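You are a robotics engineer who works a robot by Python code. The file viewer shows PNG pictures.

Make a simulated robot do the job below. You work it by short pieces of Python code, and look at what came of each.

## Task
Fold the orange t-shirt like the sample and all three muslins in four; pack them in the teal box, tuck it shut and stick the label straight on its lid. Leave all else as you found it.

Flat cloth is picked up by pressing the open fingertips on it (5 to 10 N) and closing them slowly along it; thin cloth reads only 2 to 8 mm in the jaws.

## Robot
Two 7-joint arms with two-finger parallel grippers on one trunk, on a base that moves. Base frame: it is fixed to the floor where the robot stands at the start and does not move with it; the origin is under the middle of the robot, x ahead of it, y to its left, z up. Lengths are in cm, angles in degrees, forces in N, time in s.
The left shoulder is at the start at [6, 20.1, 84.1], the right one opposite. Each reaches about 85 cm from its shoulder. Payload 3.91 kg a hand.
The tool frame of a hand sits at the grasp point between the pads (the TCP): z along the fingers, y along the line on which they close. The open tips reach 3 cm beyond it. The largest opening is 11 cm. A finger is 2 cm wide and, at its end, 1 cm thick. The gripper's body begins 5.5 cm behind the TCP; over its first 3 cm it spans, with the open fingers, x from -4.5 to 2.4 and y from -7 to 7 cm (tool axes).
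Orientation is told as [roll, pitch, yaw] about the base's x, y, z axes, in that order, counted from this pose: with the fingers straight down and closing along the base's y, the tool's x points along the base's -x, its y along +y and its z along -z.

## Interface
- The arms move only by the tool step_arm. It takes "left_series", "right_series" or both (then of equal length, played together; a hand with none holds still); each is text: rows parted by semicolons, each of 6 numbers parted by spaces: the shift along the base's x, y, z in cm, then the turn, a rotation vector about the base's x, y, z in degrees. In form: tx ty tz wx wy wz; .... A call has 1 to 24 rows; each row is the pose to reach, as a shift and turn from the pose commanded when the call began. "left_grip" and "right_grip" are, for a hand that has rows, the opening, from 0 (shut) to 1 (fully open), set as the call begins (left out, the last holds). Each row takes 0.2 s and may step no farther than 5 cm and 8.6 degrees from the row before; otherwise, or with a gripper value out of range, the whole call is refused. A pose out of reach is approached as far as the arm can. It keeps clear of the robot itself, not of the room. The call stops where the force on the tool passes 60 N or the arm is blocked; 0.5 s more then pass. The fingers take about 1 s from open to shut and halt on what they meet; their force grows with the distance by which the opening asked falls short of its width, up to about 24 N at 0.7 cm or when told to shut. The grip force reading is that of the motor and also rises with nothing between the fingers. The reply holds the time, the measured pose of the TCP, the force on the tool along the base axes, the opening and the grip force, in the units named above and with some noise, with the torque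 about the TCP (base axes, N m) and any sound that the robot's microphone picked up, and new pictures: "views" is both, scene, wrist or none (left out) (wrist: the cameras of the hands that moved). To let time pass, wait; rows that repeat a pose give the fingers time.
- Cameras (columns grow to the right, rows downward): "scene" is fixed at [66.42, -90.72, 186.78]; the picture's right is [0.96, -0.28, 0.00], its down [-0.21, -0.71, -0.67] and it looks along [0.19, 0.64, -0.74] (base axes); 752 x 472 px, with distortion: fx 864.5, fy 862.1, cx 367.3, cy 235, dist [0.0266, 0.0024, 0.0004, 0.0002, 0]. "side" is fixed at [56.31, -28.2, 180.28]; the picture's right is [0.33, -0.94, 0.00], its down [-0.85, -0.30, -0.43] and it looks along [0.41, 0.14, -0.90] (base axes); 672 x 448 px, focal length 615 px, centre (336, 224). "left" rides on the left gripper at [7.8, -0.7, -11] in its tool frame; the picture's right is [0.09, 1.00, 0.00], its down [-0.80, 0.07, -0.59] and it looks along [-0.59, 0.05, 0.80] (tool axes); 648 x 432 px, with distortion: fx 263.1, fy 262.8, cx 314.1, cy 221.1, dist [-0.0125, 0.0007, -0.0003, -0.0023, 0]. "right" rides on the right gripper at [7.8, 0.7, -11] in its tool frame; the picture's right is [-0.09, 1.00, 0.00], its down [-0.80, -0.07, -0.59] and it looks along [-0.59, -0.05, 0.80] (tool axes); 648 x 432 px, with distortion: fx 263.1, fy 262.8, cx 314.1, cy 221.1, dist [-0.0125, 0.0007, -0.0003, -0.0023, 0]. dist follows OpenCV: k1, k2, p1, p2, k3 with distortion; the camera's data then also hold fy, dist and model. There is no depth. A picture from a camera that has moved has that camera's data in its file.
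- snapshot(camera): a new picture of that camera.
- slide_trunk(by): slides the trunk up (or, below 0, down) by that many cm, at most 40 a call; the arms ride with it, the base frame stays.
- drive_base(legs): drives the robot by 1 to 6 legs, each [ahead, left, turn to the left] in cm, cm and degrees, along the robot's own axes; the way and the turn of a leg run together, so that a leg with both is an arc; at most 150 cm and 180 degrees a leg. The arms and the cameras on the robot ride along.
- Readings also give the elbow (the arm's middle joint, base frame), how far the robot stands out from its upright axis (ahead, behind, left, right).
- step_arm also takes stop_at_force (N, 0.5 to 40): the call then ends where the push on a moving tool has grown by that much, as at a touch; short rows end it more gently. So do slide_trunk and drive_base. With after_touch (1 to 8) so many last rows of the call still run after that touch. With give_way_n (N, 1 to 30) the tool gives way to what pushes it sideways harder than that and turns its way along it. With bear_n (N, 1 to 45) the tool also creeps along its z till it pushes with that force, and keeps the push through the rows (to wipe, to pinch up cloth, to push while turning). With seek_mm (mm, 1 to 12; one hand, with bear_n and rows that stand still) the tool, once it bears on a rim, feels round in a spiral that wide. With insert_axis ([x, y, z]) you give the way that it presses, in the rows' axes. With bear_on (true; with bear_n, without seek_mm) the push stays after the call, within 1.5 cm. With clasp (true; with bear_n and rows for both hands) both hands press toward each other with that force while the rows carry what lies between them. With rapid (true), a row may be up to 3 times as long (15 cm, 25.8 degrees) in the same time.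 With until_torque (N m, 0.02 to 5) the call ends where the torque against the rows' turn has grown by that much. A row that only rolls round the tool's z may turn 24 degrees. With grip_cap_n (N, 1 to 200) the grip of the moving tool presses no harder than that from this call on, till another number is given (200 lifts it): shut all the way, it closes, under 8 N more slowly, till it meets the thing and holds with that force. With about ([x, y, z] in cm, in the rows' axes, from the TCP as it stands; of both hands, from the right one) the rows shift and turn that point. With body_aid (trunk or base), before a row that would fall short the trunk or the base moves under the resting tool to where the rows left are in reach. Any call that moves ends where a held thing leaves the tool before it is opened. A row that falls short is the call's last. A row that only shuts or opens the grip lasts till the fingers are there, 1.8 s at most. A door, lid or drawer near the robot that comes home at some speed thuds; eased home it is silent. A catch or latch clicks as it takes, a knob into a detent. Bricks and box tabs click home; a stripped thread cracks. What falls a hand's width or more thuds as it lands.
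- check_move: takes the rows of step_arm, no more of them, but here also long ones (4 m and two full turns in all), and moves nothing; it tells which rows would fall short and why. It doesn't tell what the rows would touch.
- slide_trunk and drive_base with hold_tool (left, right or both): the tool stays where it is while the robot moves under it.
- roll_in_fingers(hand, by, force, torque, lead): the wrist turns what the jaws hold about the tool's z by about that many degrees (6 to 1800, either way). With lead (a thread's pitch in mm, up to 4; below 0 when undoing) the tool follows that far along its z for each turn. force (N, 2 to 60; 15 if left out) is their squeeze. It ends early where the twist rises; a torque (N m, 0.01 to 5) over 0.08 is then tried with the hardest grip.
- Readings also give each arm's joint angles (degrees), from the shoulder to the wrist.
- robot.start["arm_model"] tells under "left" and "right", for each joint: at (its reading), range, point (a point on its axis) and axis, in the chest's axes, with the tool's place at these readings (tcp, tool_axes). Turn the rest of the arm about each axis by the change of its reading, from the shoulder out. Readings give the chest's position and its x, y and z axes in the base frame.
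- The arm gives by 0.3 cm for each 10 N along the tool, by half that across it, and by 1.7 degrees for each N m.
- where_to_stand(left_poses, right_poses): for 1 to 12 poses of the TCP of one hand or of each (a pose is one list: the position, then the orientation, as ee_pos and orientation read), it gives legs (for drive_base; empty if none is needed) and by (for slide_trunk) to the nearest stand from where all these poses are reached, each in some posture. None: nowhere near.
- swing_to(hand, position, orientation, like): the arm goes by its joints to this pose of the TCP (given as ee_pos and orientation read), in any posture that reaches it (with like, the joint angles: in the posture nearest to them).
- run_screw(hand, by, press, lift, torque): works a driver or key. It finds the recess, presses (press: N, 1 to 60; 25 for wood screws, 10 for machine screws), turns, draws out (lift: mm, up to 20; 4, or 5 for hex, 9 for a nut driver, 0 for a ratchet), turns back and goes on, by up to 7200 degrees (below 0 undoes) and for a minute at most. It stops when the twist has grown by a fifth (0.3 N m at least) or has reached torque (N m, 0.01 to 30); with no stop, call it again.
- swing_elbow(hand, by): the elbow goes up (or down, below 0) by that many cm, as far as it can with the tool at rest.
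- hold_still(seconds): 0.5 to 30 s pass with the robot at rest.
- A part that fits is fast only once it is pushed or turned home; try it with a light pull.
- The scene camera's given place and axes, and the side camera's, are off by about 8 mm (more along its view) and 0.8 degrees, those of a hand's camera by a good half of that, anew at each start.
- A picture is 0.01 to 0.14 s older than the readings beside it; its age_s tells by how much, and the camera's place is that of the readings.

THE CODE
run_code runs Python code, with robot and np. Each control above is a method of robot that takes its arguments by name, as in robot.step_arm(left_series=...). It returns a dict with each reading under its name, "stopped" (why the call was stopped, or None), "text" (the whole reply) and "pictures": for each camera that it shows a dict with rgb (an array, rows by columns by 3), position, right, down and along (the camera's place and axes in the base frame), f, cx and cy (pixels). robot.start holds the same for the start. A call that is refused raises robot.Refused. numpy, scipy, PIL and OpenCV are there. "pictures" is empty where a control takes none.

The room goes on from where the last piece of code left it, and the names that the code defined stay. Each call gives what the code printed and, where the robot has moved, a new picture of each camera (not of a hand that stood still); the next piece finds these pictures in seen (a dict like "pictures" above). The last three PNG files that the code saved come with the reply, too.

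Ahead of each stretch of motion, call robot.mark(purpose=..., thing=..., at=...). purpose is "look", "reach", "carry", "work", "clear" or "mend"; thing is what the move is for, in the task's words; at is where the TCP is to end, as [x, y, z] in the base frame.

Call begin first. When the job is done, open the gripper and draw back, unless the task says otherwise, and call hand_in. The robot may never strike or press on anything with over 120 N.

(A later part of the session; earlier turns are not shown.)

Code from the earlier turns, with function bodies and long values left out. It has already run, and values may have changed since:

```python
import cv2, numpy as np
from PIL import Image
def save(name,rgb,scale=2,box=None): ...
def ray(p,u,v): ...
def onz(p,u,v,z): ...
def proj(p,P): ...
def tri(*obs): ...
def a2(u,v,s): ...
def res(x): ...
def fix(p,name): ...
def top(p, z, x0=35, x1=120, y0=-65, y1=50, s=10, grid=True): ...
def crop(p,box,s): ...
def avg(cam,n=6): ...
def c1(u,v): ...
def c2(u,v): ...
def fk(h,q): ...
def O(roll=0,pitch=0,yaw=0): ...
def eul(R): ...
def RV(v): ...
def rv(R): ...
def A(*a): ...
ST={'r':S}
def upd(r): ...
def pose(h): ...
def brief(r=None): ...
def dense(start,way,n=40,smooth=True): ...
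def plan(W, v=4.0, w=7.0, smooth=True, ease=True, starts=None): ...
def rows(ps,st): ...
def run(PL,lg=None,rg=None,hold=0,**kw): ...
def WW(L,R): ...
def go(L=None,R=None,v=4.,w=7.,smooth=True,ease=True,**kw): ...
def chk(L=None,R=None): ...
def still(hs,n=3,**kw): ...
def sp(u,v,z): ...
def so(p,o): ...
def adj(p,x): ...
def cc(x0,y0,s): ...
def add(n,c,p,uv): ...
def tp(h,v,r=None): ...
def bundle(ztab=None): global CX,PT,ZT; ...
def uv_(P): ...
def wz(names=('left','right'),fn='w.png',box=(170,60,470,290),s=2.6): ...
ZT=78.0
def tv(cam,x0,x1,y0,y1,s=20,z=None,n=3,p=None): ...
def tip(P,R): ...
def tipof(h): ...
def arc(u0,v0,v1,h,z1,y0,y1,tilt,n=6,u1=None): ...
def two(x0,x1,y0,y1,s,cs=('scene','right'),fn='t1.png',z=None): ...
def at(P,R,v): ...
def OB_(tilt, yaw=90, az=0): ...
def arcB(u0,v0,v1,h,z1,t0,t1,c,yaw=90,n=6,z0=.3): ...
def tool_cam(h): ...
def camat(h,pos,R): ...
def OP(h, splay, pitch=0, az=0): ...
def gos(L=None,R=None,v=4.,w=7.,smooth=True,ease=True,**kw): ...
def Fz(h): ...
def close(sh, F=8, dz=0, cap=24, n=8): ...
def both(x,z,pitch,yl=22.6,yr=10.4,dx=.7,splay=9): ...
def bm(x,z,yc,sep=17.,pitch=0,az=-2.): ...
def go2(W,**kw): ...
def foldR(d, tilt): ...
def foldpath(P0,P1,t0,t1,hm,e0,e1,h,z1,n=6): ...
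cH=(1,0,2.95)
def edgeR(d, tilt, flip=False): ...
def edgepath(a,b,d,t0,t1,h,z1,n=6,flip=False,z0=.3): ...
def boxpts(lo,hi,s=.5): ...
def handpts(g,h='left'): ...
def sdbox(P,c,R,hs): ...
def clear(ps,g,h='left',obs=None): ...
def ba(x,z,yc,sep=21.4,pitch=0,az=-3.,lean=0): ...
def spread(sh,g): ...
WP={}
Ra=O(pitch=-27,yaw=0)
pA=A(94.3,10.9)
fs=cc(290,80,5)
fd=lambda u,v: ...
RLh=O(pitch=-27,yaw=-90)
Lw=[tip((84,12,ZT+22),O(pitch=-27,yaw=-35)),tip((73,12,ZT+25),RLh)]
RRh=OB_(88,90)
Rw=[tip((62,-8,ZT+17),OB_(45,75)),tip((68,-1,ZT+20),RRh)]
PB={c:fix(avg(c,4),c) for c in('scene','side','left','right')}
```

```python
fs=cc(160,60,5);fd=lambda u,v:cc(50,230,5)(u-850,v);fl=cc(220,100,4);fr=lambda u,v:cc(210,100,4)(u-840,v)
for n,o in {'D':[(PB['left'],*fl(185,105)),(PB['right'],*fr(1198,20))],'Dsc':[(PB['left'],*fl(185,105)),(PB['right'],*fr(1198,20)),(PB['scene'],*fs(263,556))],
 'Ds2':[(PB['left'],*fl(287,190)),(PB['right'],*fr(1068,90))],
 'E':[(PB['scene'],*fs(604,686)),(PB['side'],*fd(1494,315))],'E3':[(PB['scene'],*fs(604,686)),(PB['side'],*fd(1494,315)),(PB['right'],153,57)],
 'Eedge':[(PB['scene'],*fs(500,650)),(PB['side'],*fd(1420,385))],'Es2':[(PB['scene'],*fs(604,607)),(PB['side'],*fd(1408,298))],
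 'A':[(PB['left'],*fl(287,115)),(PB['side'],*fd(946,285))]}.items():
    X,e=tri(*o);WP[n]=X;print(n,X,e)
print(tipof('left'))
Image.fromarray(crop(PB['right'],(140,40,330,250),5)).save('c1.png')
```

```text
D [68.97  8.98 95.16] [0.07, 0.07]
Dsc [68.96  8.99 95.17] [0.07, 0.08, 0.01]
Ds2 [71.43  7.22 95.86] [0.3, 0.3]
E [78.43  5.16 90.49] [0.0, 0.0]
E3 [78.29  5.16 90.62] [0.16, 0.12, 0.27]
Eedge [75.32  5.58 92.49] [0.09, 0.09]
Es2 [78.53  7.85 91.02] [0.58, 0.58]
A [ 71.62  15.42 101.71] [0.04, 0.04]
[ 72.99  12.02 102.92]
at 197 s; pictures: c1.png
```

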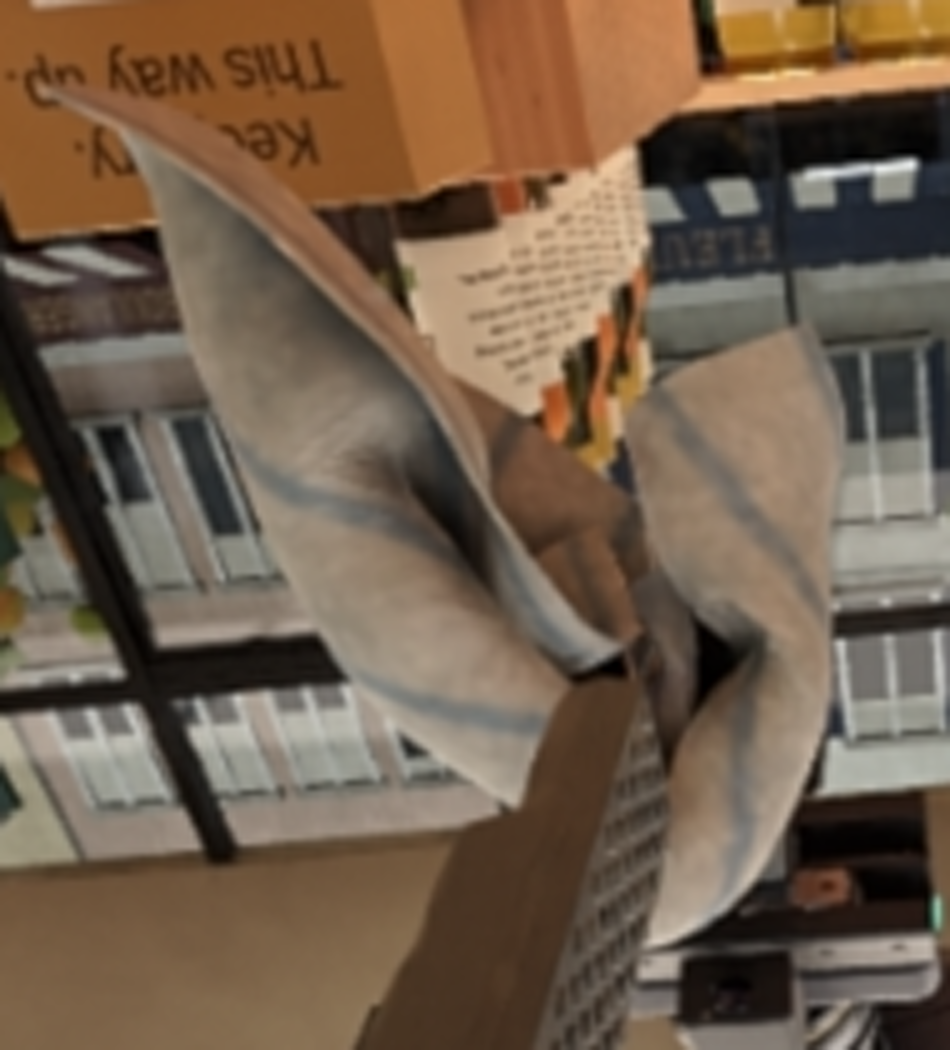

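```python
def RZX(z,x):
    z=np.array(z,float);z/=np.linalg.norm(z);x=np.array(x,float);x=x-z*(x@z);x/=np.linalg.norm(x);return np.stack([x,np.cross(z,x),z],1)
sh=A(-8,2,9);pL,RL=pose('left')
RE=RZX((0.08,.98,.1),(.86,0,-.52));tE=A(77.3,7.7,91.6)+sh
robot.mark(purpose='reach',thing='white muslin, free corner',at=list(tE-RE[:,2]*3))
gos([(pL+sh,RL)],[tip(tE-RE[:,2]*5.5,RE)],v=2.5,w=7);upd(robot.hold_still(seconds=1));brief()
PB={c:fix(avg(c,3),c) for c in('scene','side','left','right')}
def mark_(c,P,box,s,pts=()):
    im=crop(P[c],box,s).copy()
    for X in pts:
        u,v=proj(P[c],X)[0];cv2.circle(im,(int((u-box[0]+.5)*s),int((v-box[1]+.5)*s)),5,(255,0,0),1)
    return im
E=WP['E3']+sh
Image.fromarray(np.hstack([mark_('scene',PB,(130,20,300,190),5,[E]),mark_('right',PB,(220,60,420,260),4.25,[E])])).save('c1.png')
```

```text
t 200.9 stopped: None
  l [65.06, 15.38, 114.61] [-0.2, -27.2, -90.2] F [-0.3, -1.1, -0.9] gap 0.31 gf 5.9 elb [35.6, 35.4, 132.5]
  r [68.7, 1.3, 99.69] [-97.0, -31.0, 178.9] F [-0.1, 0.0, -0.1] gap 5.03 gf 0.1 elb [48.9, -44.2, 101.8]
at 201 s; pictures: scene, right, left, side, c1.png
```

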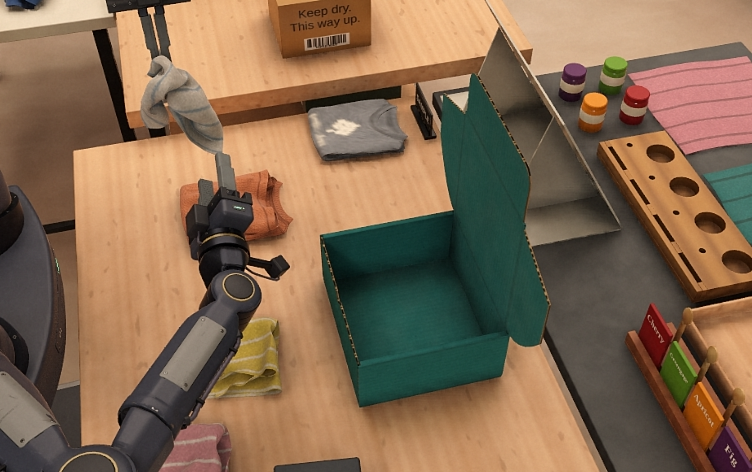

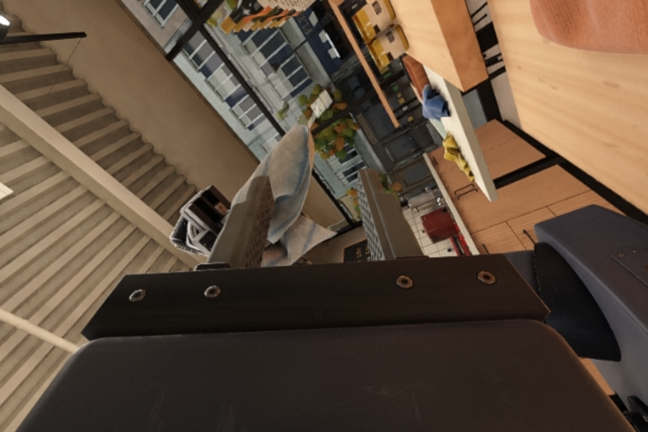

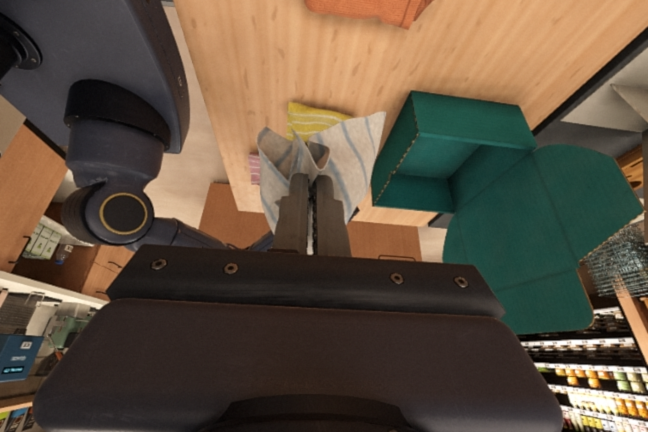

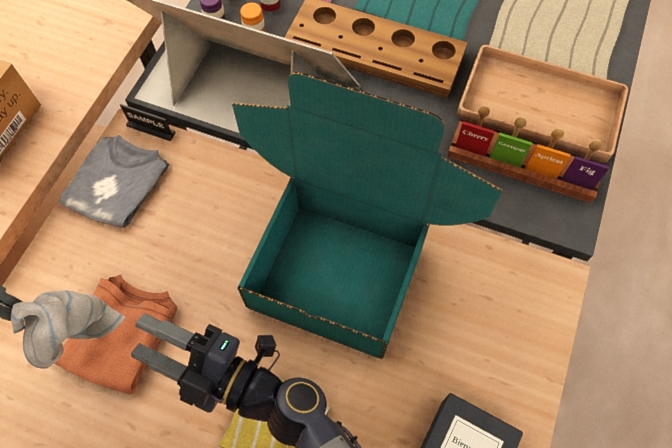

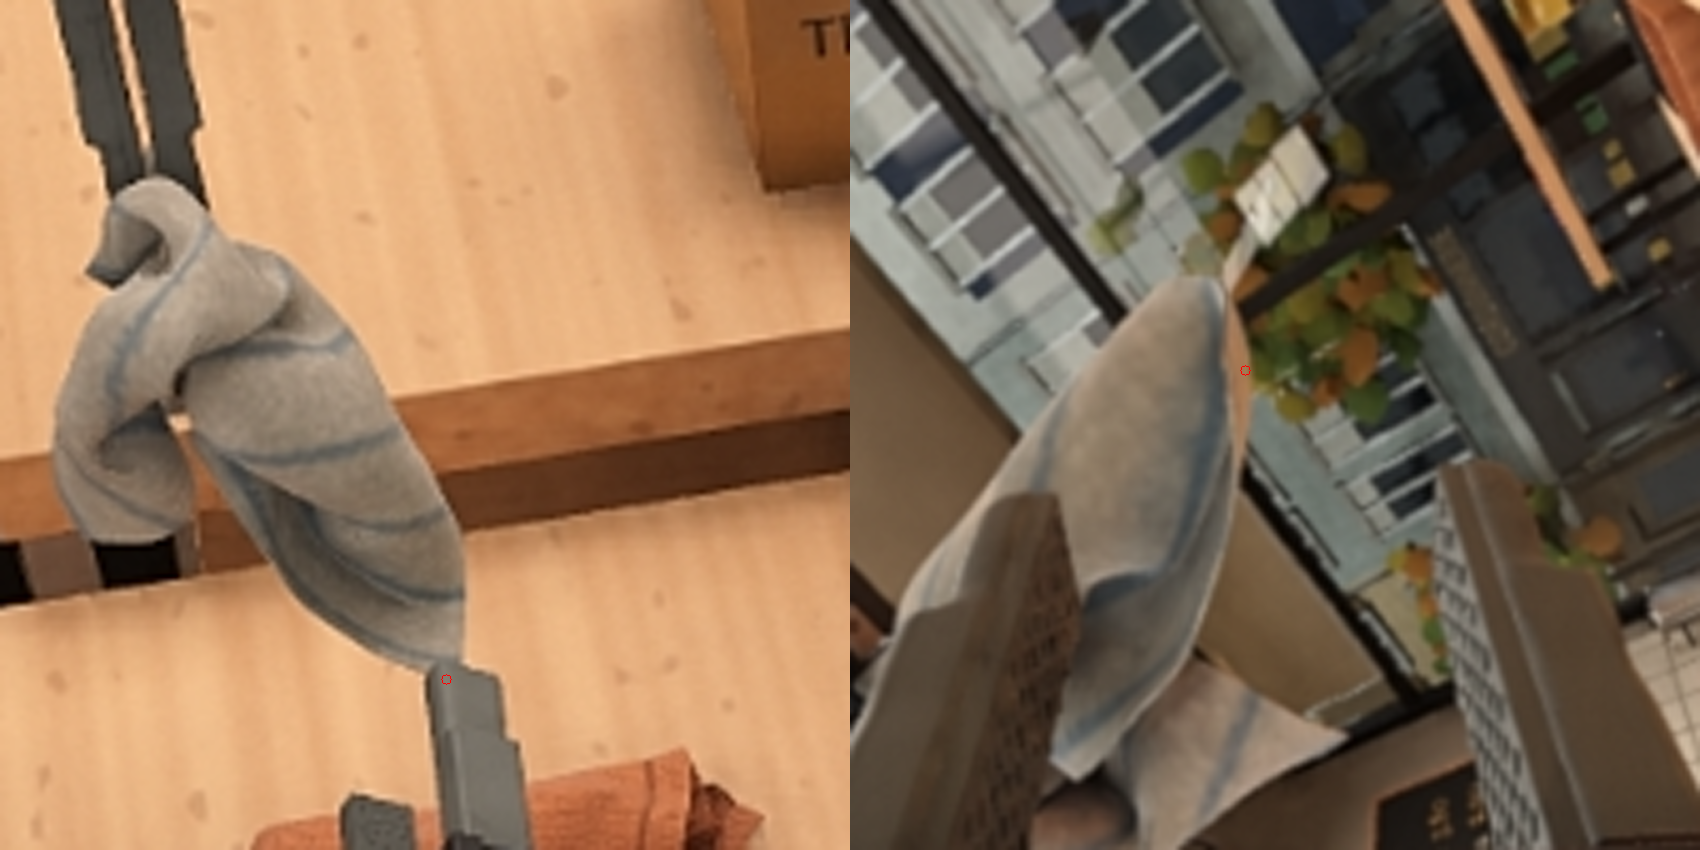

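```python
E,e=tri((PB['scene'],*cc(130,20,5)(460,676)),(PB['right'],*cc(220,60,4.25)(1250-850,228)),(PB['side'],123.5,318.5));print(E,e,WP['E3']+sh)
tE=E+RE[:,2]*2.6-RE[:,0]*1.3
robot.mark(purpose='reach',thing='white muslin, free corner',at=list(tE-RE[:,2]*3))
gos(R=[tip(tE-RE[:,2]*3,RE),tip(tE,RE)],v=1.6);still(['right'],6,rg=0);brief();wz(('right',),box=(210,90,420,260),s=4.5)
```

```text
[71.07  8.04 98.56] [0.4, 0.75, 0.53] [70.29  7.16 99.62]
t 204.4 stopped: None
  l [65.06, 15.41, 114.61] [-0.2, -27.2, -90.2] F [-0.2, -1.1, -0.7] gap 0.31 gf 5.9 elb [35.6, 35.4, 132.6]
  r [69.88, 7.7, 99.2] [-96.6, -31.6, 178.7] F [-0.1, -0.2, -0.4] gap 0.17 gf 24.3 elb [53.4, -40.1, 96.1]
  > right joints allow a turn about the tool's z of: [360.0, -70.0]
at 204 s; pictures: scene, right, side, w.png
```

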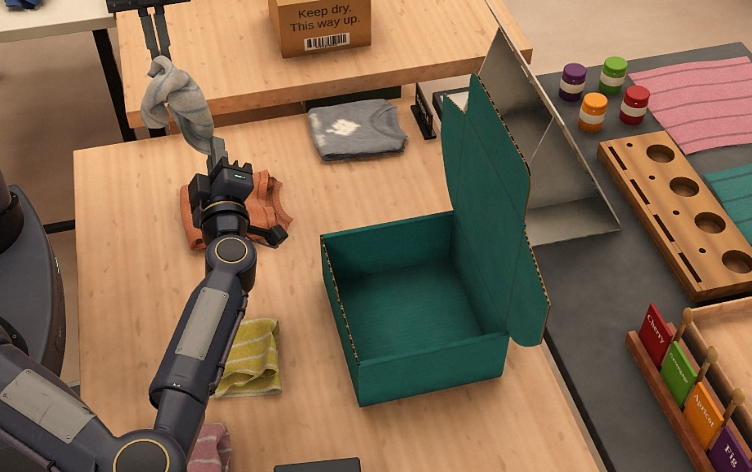

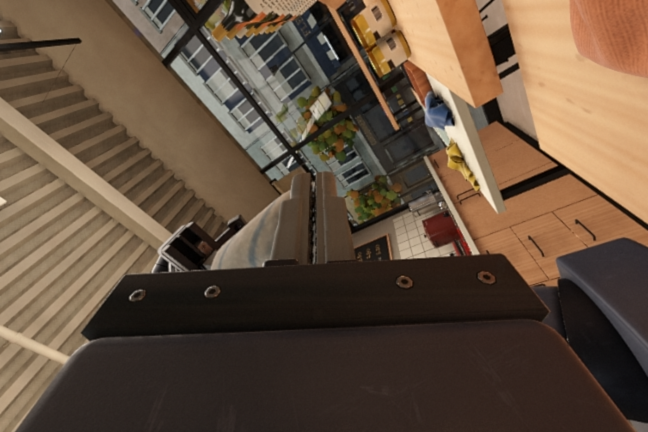

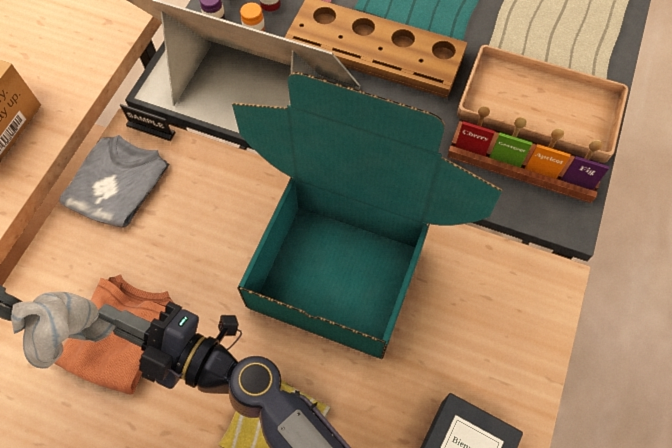

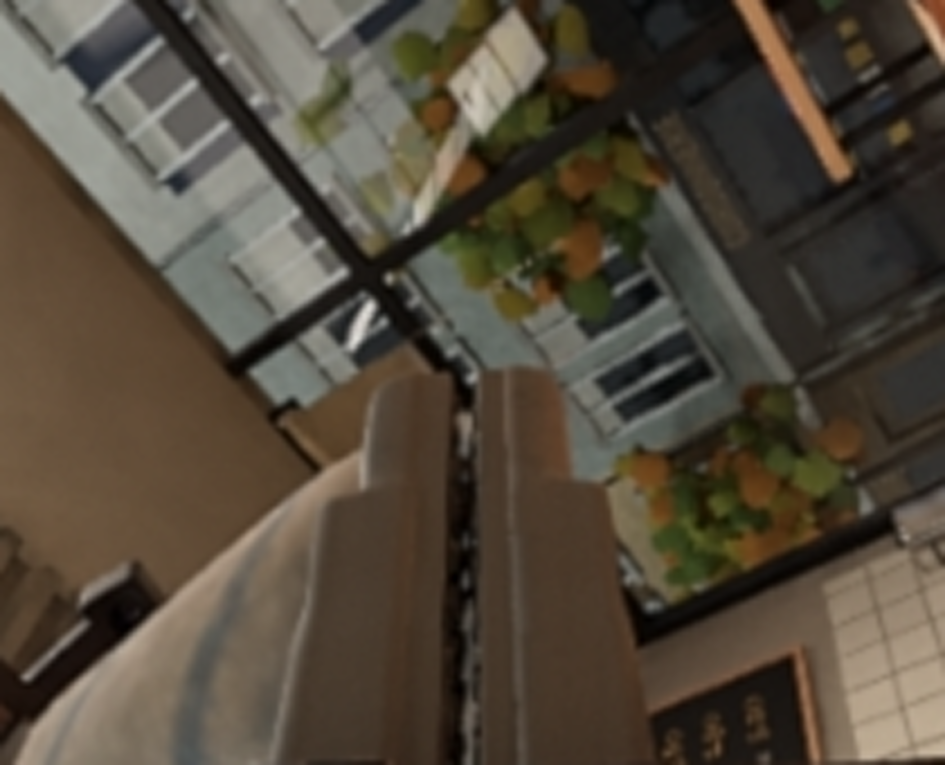

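```python
pL,RL=pose('left')
robot.mark(purpose='work',thing='white muslin, let it hang open',at=[66,0,118])
Rw=[tip((69.5,8,ZT+29),RZX((.05,.9,-.43),(.5,-.4,-.75))),tip((66,0,ZT+37),OB_(25,90))]
Lw=[(pL+A(0,7,4),RL),tip((64,24,ZT+22),O(pitch=-45,yaw=-90))]
gos(Lw,Rw,lg=5,v=3,w=7);upd(robot.hold_still(seconds=1.5));brief()
PB={c:fix(avg(c,3),c) for c in('scene','side','left','right')}
Image.fromarray(np.hstack([crop(PB['scene'],(110,40,310,300),3.5),crop(PB['left'],(200,0,460,260),3.5)])).save('c1.png')
```

```text
t 210.4 stopped: None
  l [63.99, 26.02, 102.09] [0.1, -44.9, -89.7] F [-0.6, -1.3, -0.7] gap 5.03 gf 0.0 elb [36.4, 37.7, 131.5]
  r [65.99, -1.22, 117.68] [-0.2, -24.9, 90.2] F [0.1, -0.2, -0.4] gap 0.17 gf 24.3 elb [40.8, -27.9, 130.9]
at 213 s; pictures: scene, right, left, side, c1.png
```

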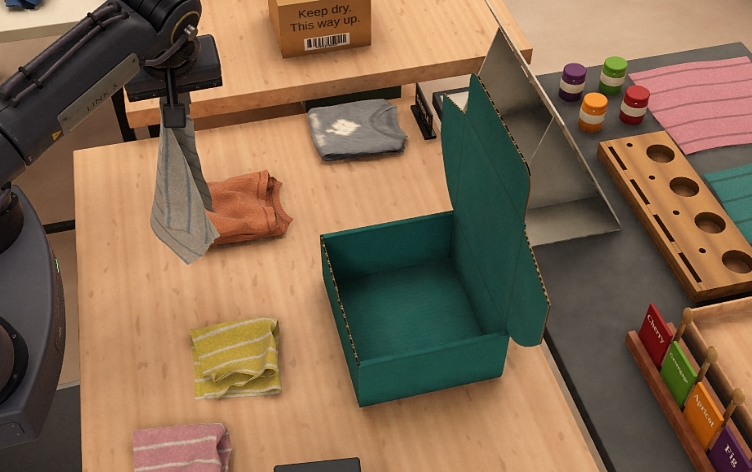

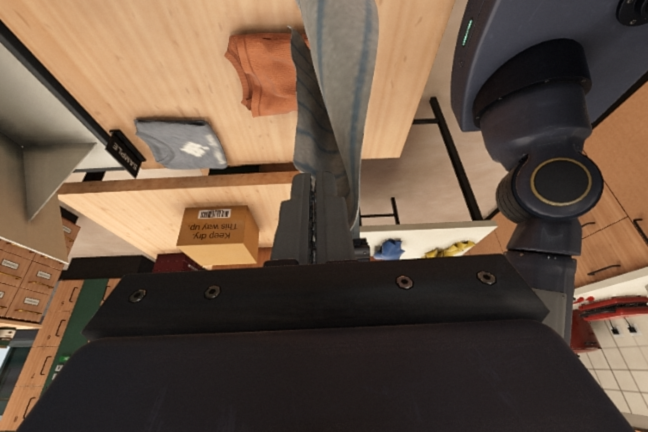

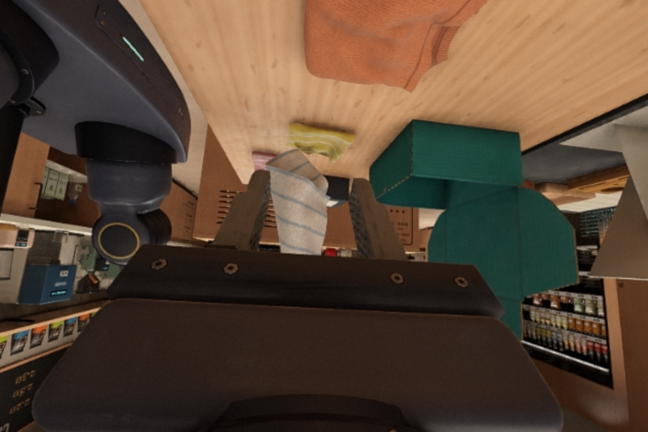

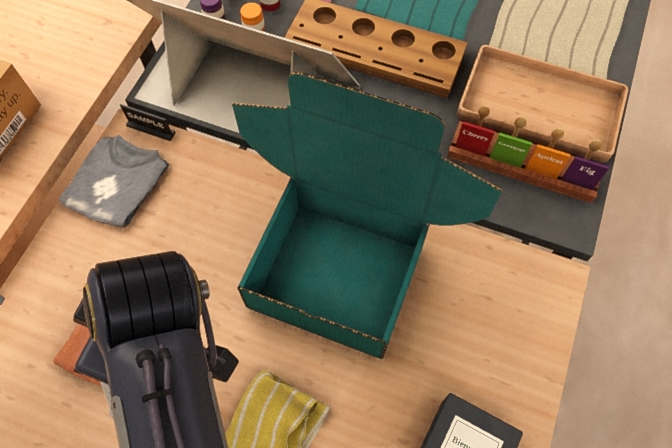

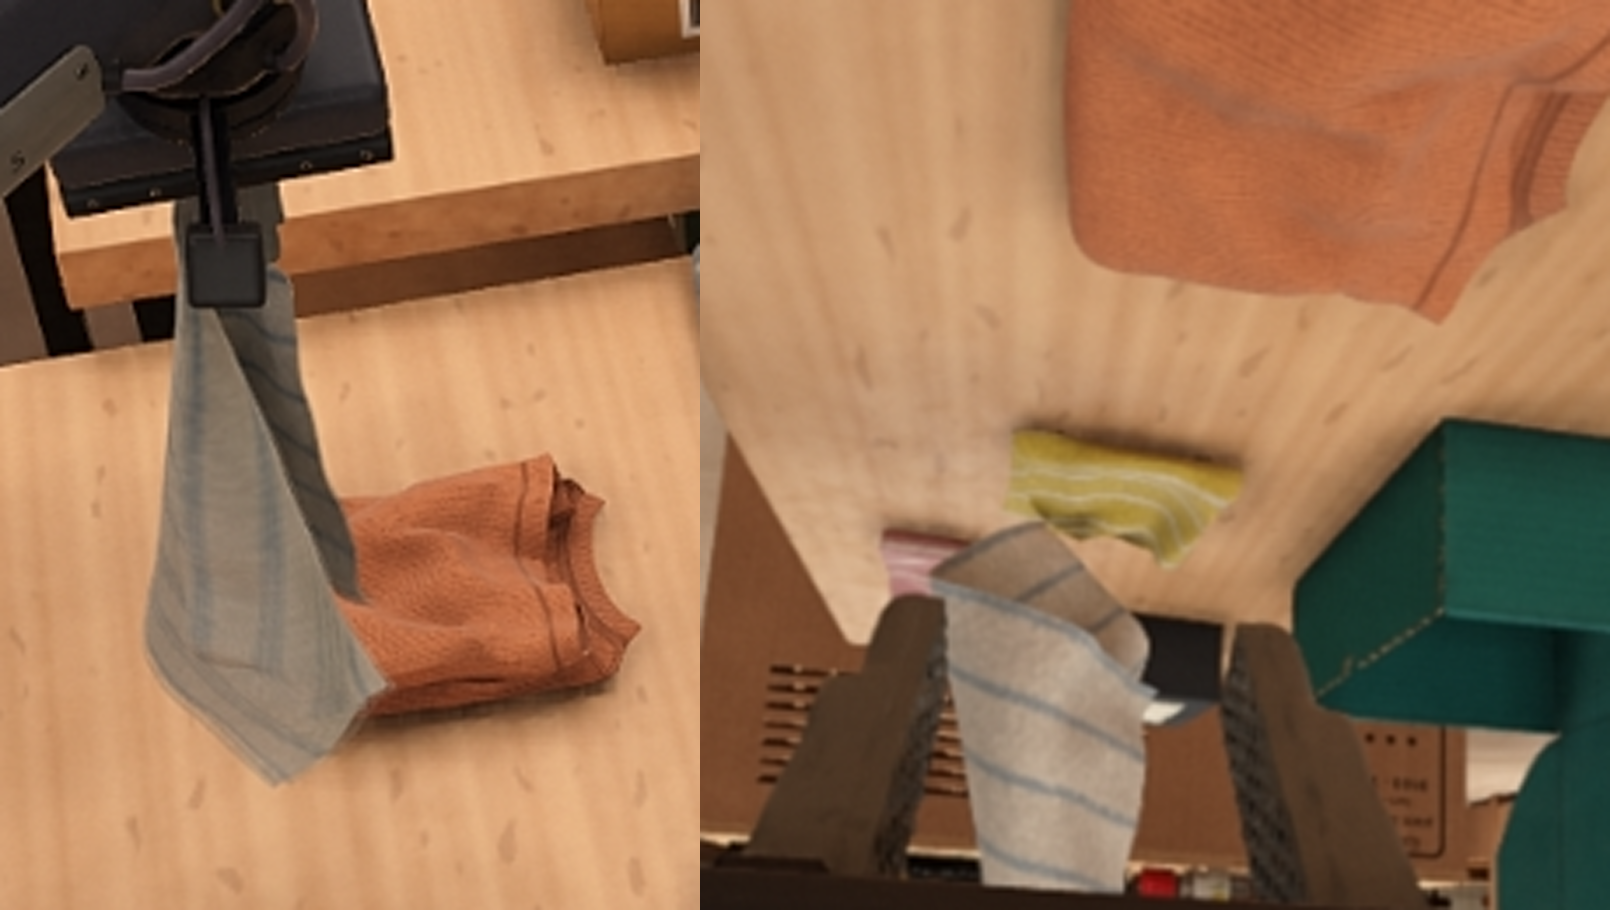

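```python
def snap(c):
    p=robot.snapshot(camera=c);p=p['pictures'][c] if 'pictures' in p else p;return fix(p,c)
PB={c:snap(c) for c in('scene','left','right')}
Image.fromarray(np.hstack([crop(PB['scene'],(135,150,245,280),7),crop(PB['left'],(250,135,360,265),7)])).save('c1.png')
Image.fromarray(crop(PB['right'],(250,0,420,260),4)).save('c2.png')
```

```text
at 213 s; pictures: c1.png, c2.png
```

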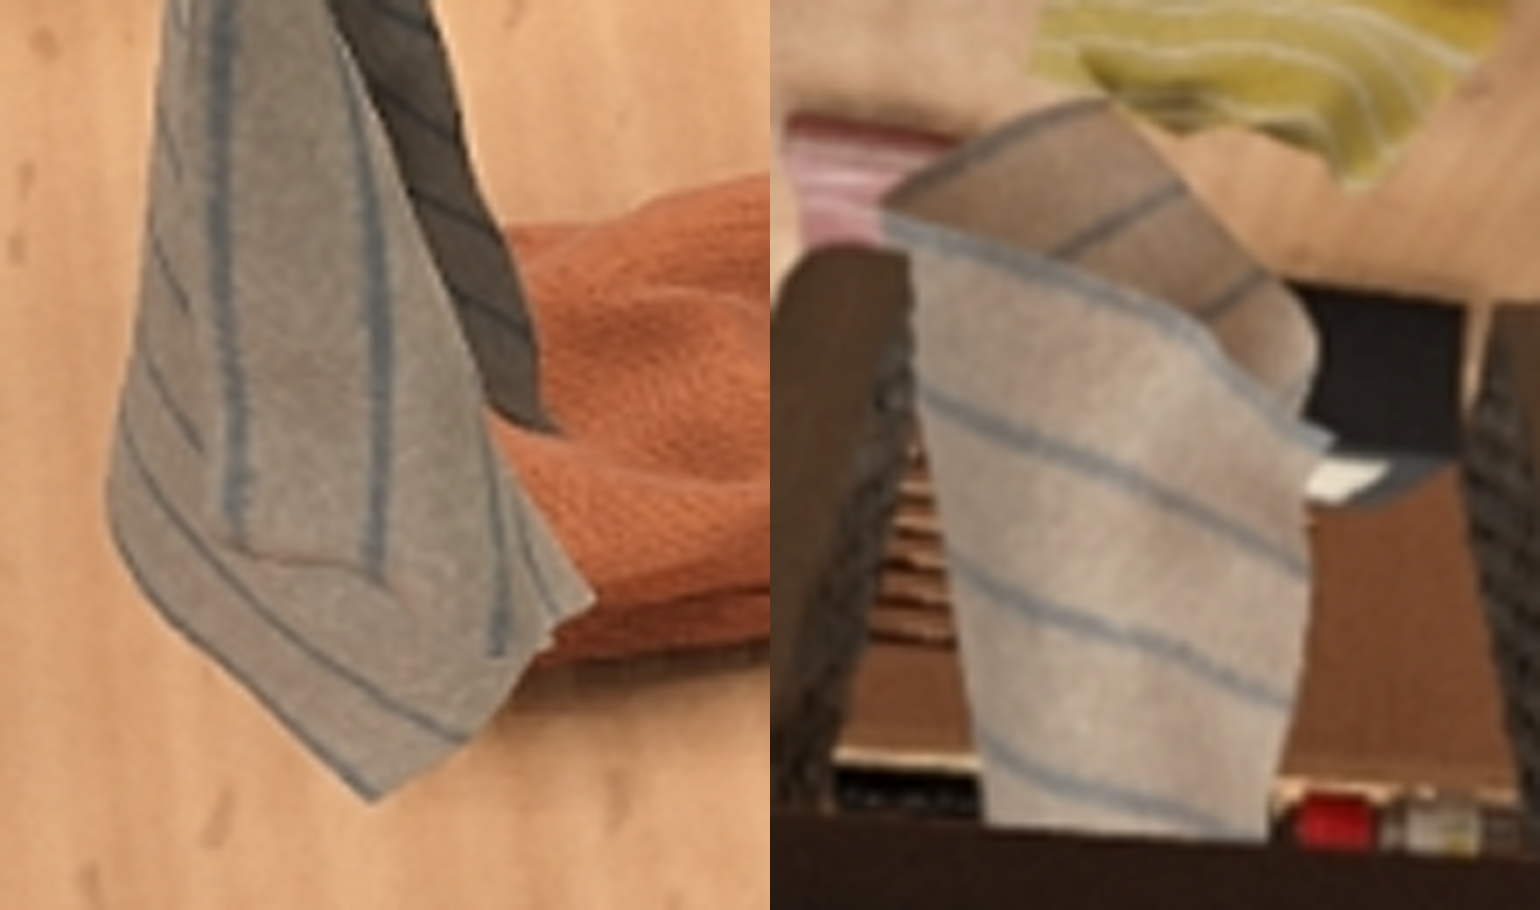

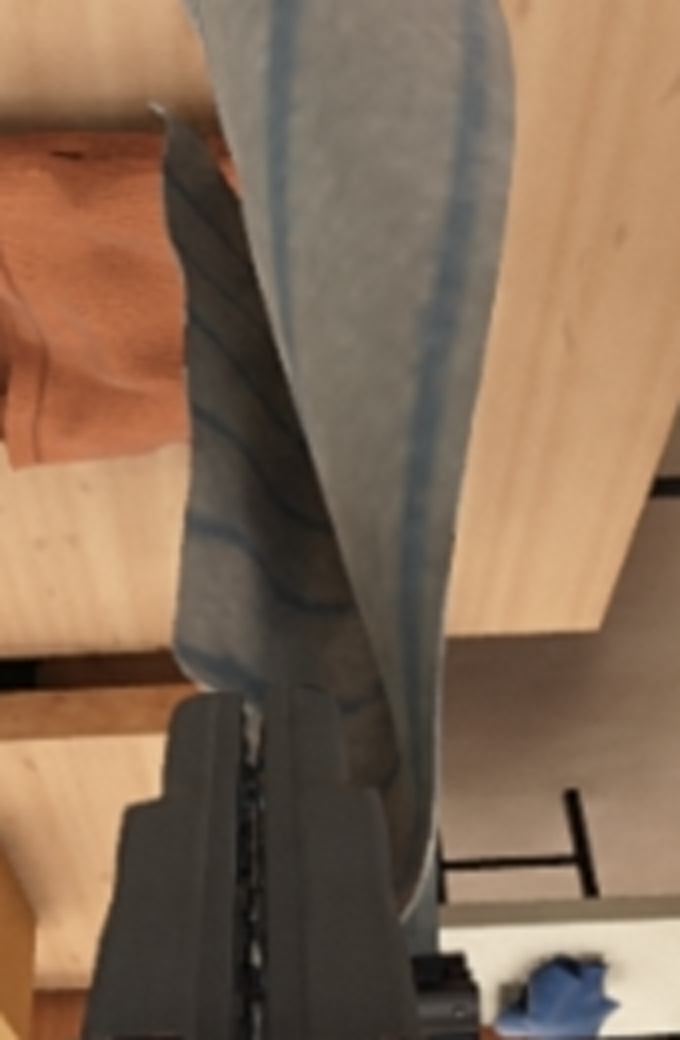

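```python
PB={c:snap(c) for c in ('scene','side','left','right')}
Image.fromarray(np.hstack([crop(PB['scene'],(135,150,245,280),7),crop(PB['left'],(250,135,360,265),7)])).save('a.png')
Image.fromarray(np.vstack([np.hstack([PB['left']['rgb'],PB['right']['rgb']]),np.hstack([PB['scene']['rgb'][:448,:624],PB['side']['rgb']])])).save('b.png')
a=tri((PB['scene'],*cc(135,150,7)(568,436)),(PB['left'],*cc(250,135,7)(1337-770,440)),(PB['right'],*cc(250,0,4)(152,103)));print(a)
```

```text
(array([68.05,  0.62, 94.84]), [0.12, 0.07, 0.1])
at 213 s; pictures: a.png, b.png
```

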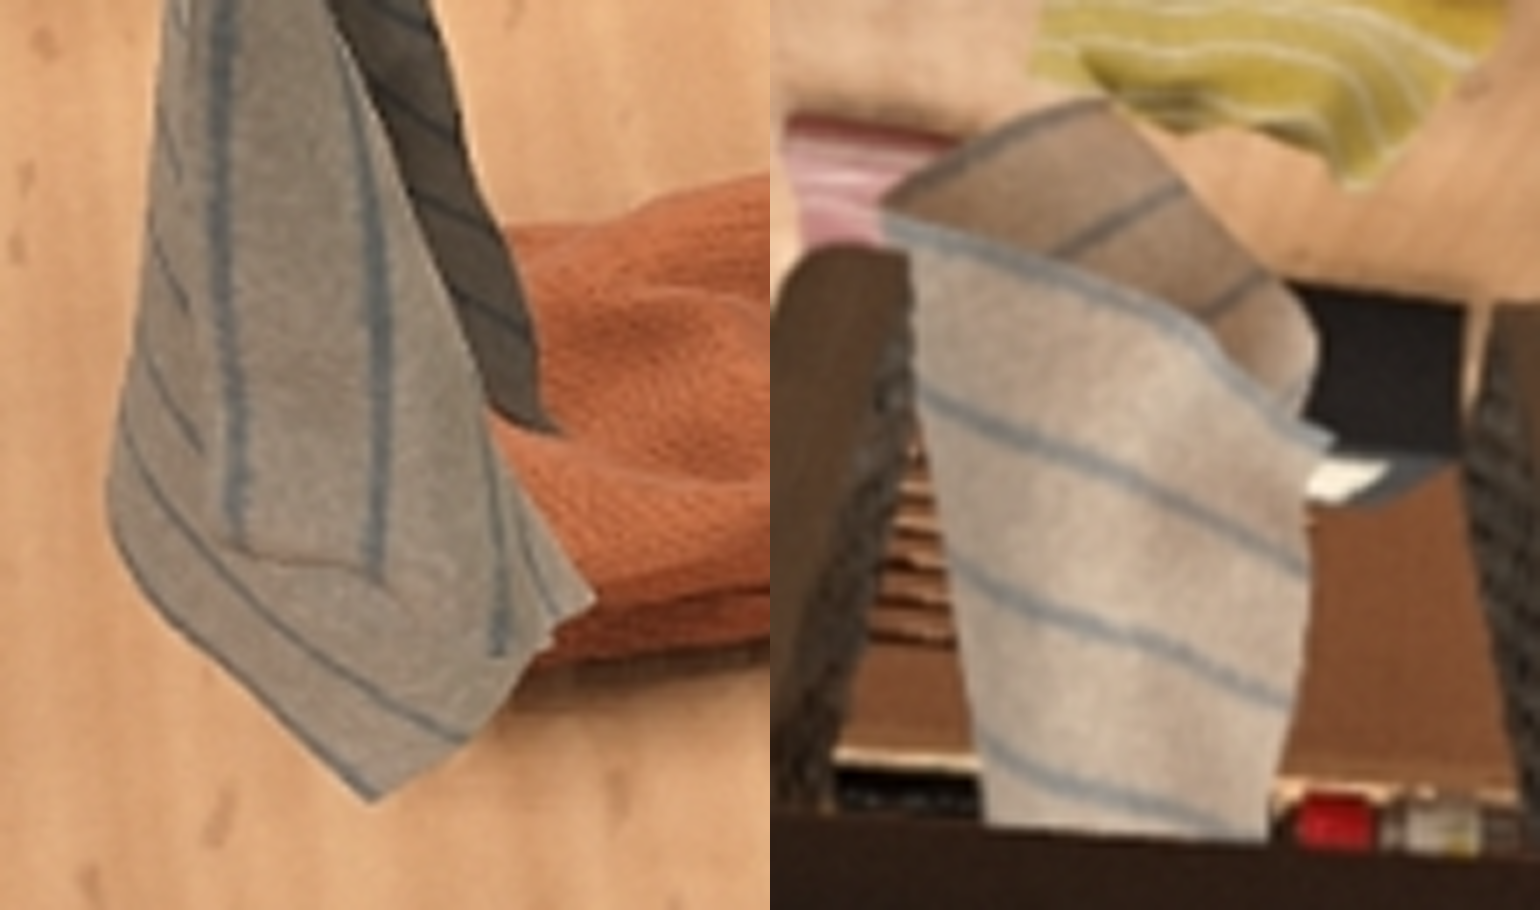

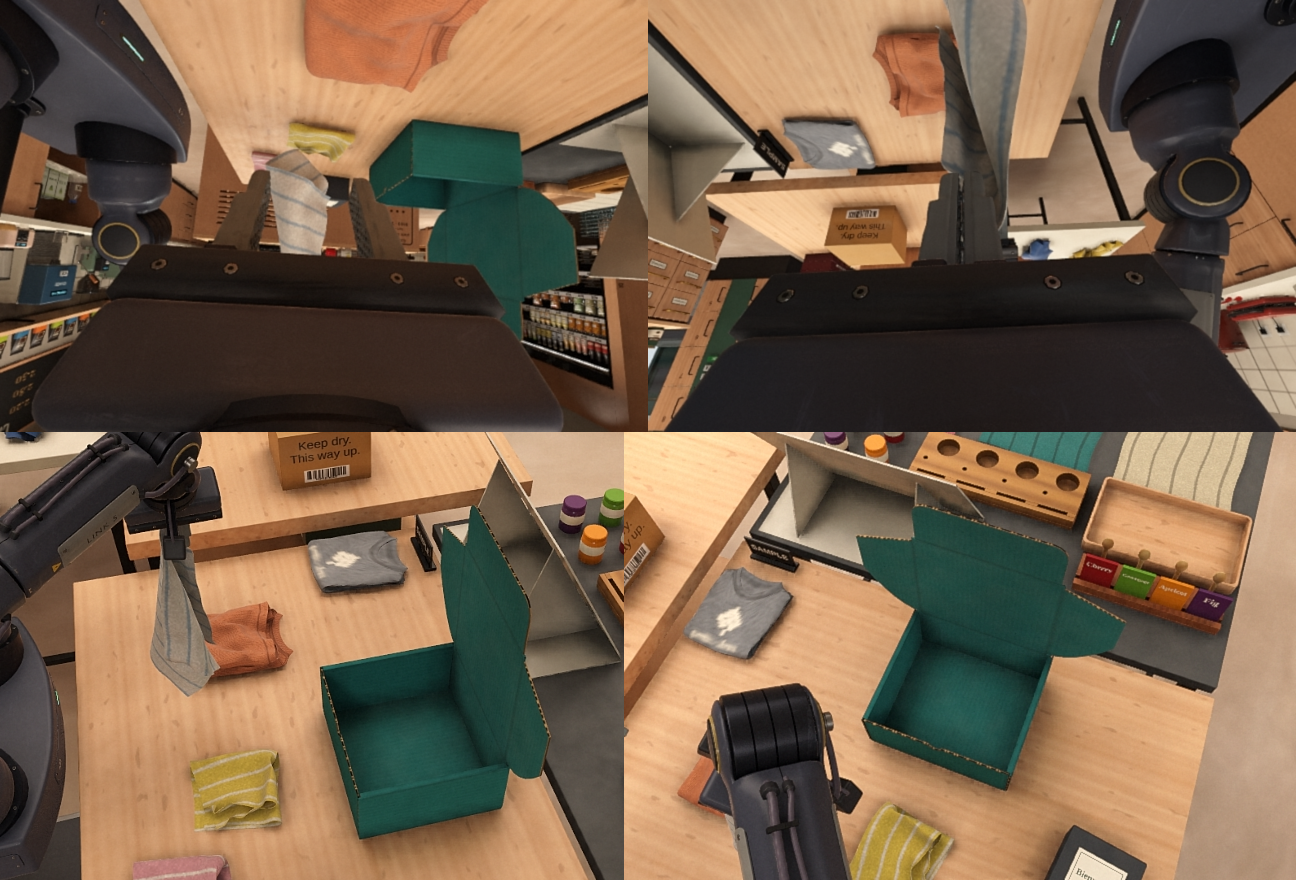

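```python
Ac=a[0]
im1=mark_('right',PB,(250,0,400,200),4,[Ac])
im2=mark_('left',PB,(230,120,380,270),5.333,[Ac])
im2=cv2.resize(im2,(800,800))
Image.fromarray(np.hstack([im1,im2])).save('a.png')
# epipolar points of the far end of the striped edge
o,d=ray(PB['left'],*cc(250,135,7)(115,212))
for t in np.arange(30,46,2):
    X=o+d*t;print(X.round(1),np.linalg.norm(X-Ac).round(1),(proj(PB['scene'],X)[0]-[135,150])*7,(proj(PB['right'],X)[0]-[250,0])*4)
brief()
```

```text
[59.4 12.2 94.6] 14.5 [ 88.24 152.1 ] [458.35 451.79]
[59.1 10.3 94. ] 13.2 [ 92.04 232.78] [468.84 389.88]
[58.9  8.5 93.3] 12.2 [ 95.87 314.38] [480.12 323.12]
[58.6  6.6 92.6] 11.4 [ 99.73 396.92] [492.28 250.93]
[58.4  4.7 92. ] 10.9 [103.62 480.41] [505.42 172.65]
[58.1  2.9 91.3] 10.8 [107.54 564.88] [519.66  87.49]
[57.8  1.  90.6] 11.1 [111.49 650.35] [535.14  -5.45]
[57.6 -0.9 89.9] 11.7 [115.47 736.83] [ 552.02 -107.23]
t 210.4 stopped: None
  l [63.99, 26.02, 102.09] [0.1, -44.9, -89.7] F [-0.6, -1.3, -0.7] gap 5.03 gf 0.0 elb [36.4, 37.7, 131.5]
  r [65.99, -1.22, 117.68] [-0.2, -24.9, 90.2] F [0.1, -0.2, -0.4] gap 0.17 gf 24.3 elb [40.8, -27.9, 130.9]
at 213 s; pictures: a.png
```

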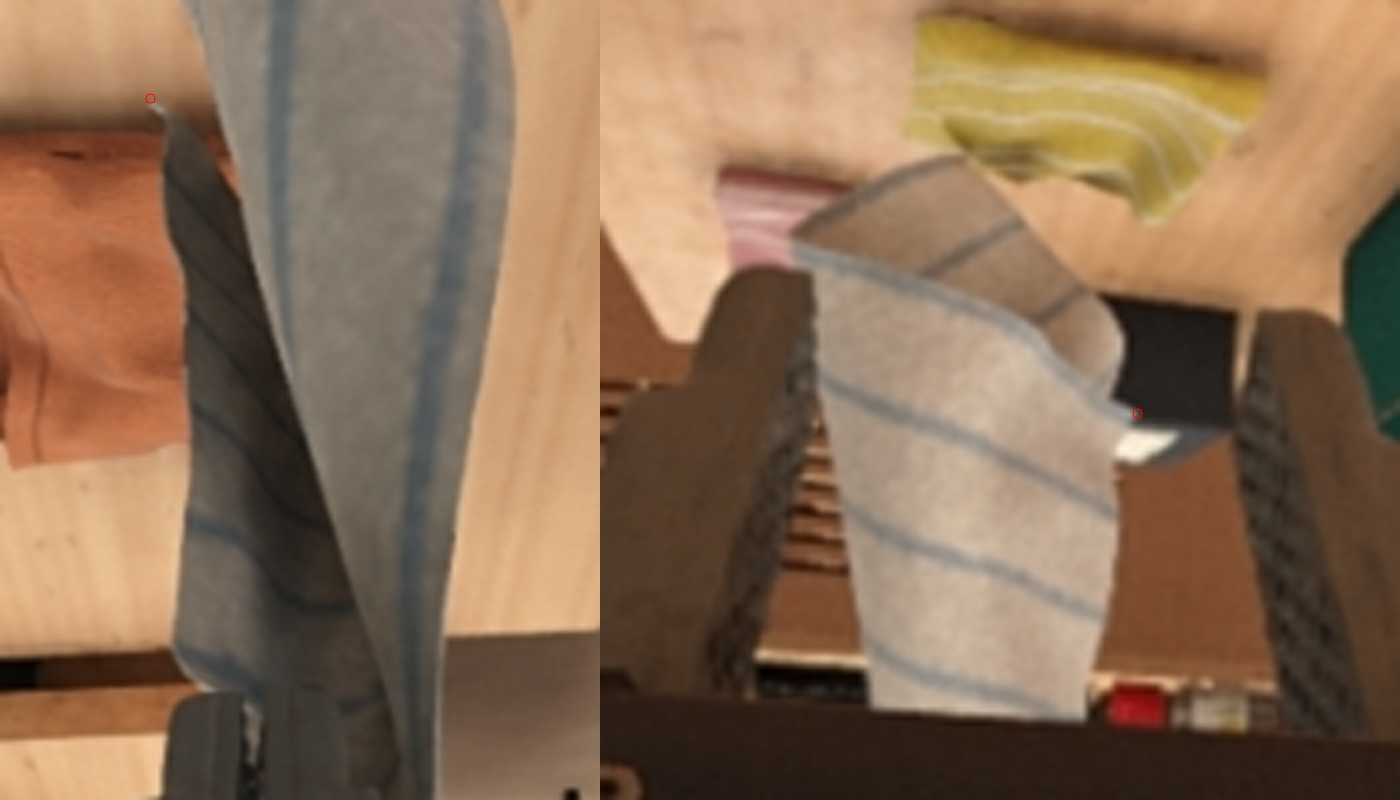

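```python
r=ST['r'];print([k for k in r.keys()])
print(r['left_joints'] if 'left_joints' in r else '',r['right_joints'] if 'right_joints' in r else '')
print([j['range'] for j in robot.start['arm_model']['right']['joints']] if 'joints' in robot.start['arm_model']['right'] else robot.start['arm_model']['right'])
pR,RR=pose('right');T0=tipof('right');print(T0)
for az in (60,75,90):
  for T in (T0,A(62,-2,116),A(60,-4,118)):
    print(az,T);chk(R=[tip((T+T0)/2,RV((0,0,az/2))@RR),tip(T,RV((0,0,az))@RR)])
```

```text
['stopped', 'text', 'clock', 'left_ee_pos', 'left_orientation', 'left_force', 'left_mean force', 'left_wrist_torque', 'left_finger_gap', 'left_finger_force', 'left_joint angles', 'left_elbow', 'right_ee_pos', 'right_orientation', 'right_force', 'right_mean force', 'right_wrist_torque', 'right_finger_gap', 'right_finger_force', 'right_joint angles', 'right_elbow', 'trunk travel left (down, up)', 'robot x, y, heading', 'stands out', 'chest position', 'chest axes', 'pictures']
 
{'at': [-7.46, -0.43, 3.23, 94.6, -19.66, 89.73, 11.49], 'range': [[-129.0, 129.0], [-84.0, 118.0], [-147.0, 147.0], [2.0, 152.0], [-164.0, 164.0], [-115.0, 115.0], [-172.0, 172.0]], 'point': [[5.89, -14.59, -15.08], [5.87, -20.1, 0.04], [5.78, -23.59, 9.56], [5.57, -31.71, 31.78], [15.36, -29.73, 31.75], [36.15, -25.51, 31.67], [36.16, -25.51, 24.67]], 'axis': [[0.0014, 0.3425, -0.9395], [-0.1304, 0.9316, 0.3394], [-0.0088, -0.3434, 0.9392], [-0.1861, 0.9233, 0.3359], [0.98, 0.1988, -0.0035], [-0.1988, 0.98, -0.0007], [0.0012, -0.0004, -1.0]], 'slides': [False, False, False, False, False, False, False], 'tcp': [36.17, -25.52, 11.17], 'tool_axes': [[-1.0, 0.0004, -0.0012], [0.0004, 1.0, -0.0004], [0.0012, -0.0004, -1.0]]}
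[ 66.     0.04 114.96]
60 [ 66.     0.04 114.96]
every row is in reach
60 [ 62.  -2. 116.]
every row is in reach
60 [ 60.  -4. 118.]
every row is in reach
75 [ 66.     0.04 114.96]
right hand would fall short: row 2 (row 2: joint 6 at its end (1 is at the shoulder); short by 0.3 cm and 11.0 degrees; the last pose is in reach with the trunk moved by 5.0 cm; with body_aid the robot looks for a place from which the rows are in reach)
75 [ 62.  -2. 116.]
right hand would fall short: row 2 (row 2: joint 6 at its end (1 is at the shoulder); short by 0.3 cm and 7.0 degrees; the last pose is in reach with the trunk moved by 5.0 cm; with body_aid the robot looks for a place from which the rows are in reach)
75 [ 60.  -4. 118.]
right hand would fall short: row 2 (row 2: joint 6 at its end (1 is at the shoulder); short by 1.2 cm and 15.0 degrees; the last pose is in reach with the trunk moved by 5.0 cm; with body_aid the robot looks for a place from which the rows are in reach)
90 [ 66.     0.04 114.96]
right hand would fall short: row 2 (row 2: joint 6 at its end (1 is at the shoulder); short by 0.6 cm and 25.0 degrees; the last pose is in reach with the trunk moved by 5.0 cm; with body_aid the robot looks for a place from which the rows are in reach)
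90 [ 62.  -2. 116.]
right hand would fall short: row 2 (row 2: joint 6 at its end (1 is at the shoulder); short by 0.8 cm and 23.0 degrees; the last pose is in reach with the trunk moved by 5.0 cm; with body_aid the robot looks for a place from which the rows are in reach)
90 [ 60.  -4. 118.]
right hand would fall short: row 2 (row 2: joint 6 at its end (1 is at the shoulder); short by 2.0 cm and 28.0 degrees; the last pose is in reach with the trunk moved by 5.0 cm; with body_aid the robot looks for a place from which the rows are in reach)
at 213 s; pictures: scene, side
```

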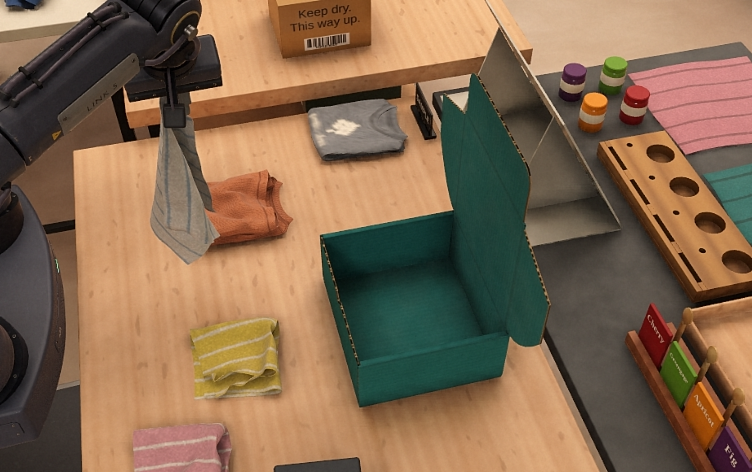

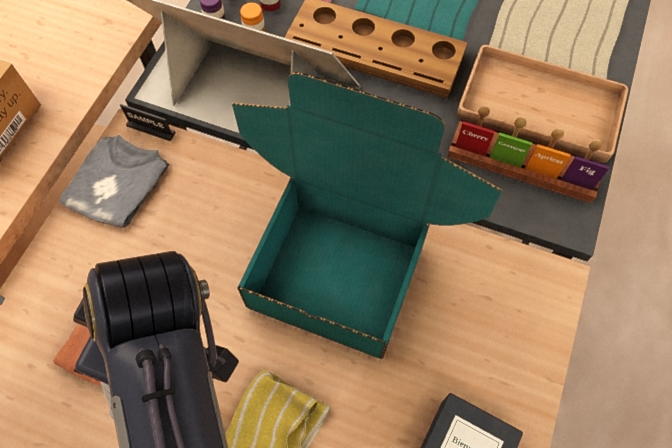

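```python
for az,t in ((90,5),(90,0),(80,10),(100,0)):
    print(az,t);chk(R=[tip(T0,RV((0,0,az/2))@OB_((25+t)/2,90)),tip(T0,RV((0,0,az))@OB_(t,90))])
for sp,az in ((75,-10),(75,-25),(85,-10),(70,-35)):
    Rl=OP('left',sp,0,az);print(sp,az,Rl[:,2].round(2));chk(L=[tip(A(65.6,0,95.5)-Rl[:,2]*10,Rl),tip((65.6,0,95.5),Rl)])
print(ST['r']['left_joint angles'],ST['r']['right_joint angles'])
```

```text
90 5
every row is in reach
90 0
every row is in reach
80 10
every row is in reach
100 0
every row is in reach
75 -10 [-0.17 -0.95 -0.26]
every row is in reach
75 -25 [-0.41 -0.88 -0.26]
every row is in reach
85 -10 [-0.17 -0.98 -0.09]
every row is in reach
70 -35 [-0.54 -0.77 -0.34]
every row is in reach
[18.0, 11.5, 2.5, 103.3, 24.5, 73.7, -114.3] [5.8, 18.1, 43.4, 78.6, -8.6, 85.0, -53.5]
at 213 s; pictures: scene, side
```

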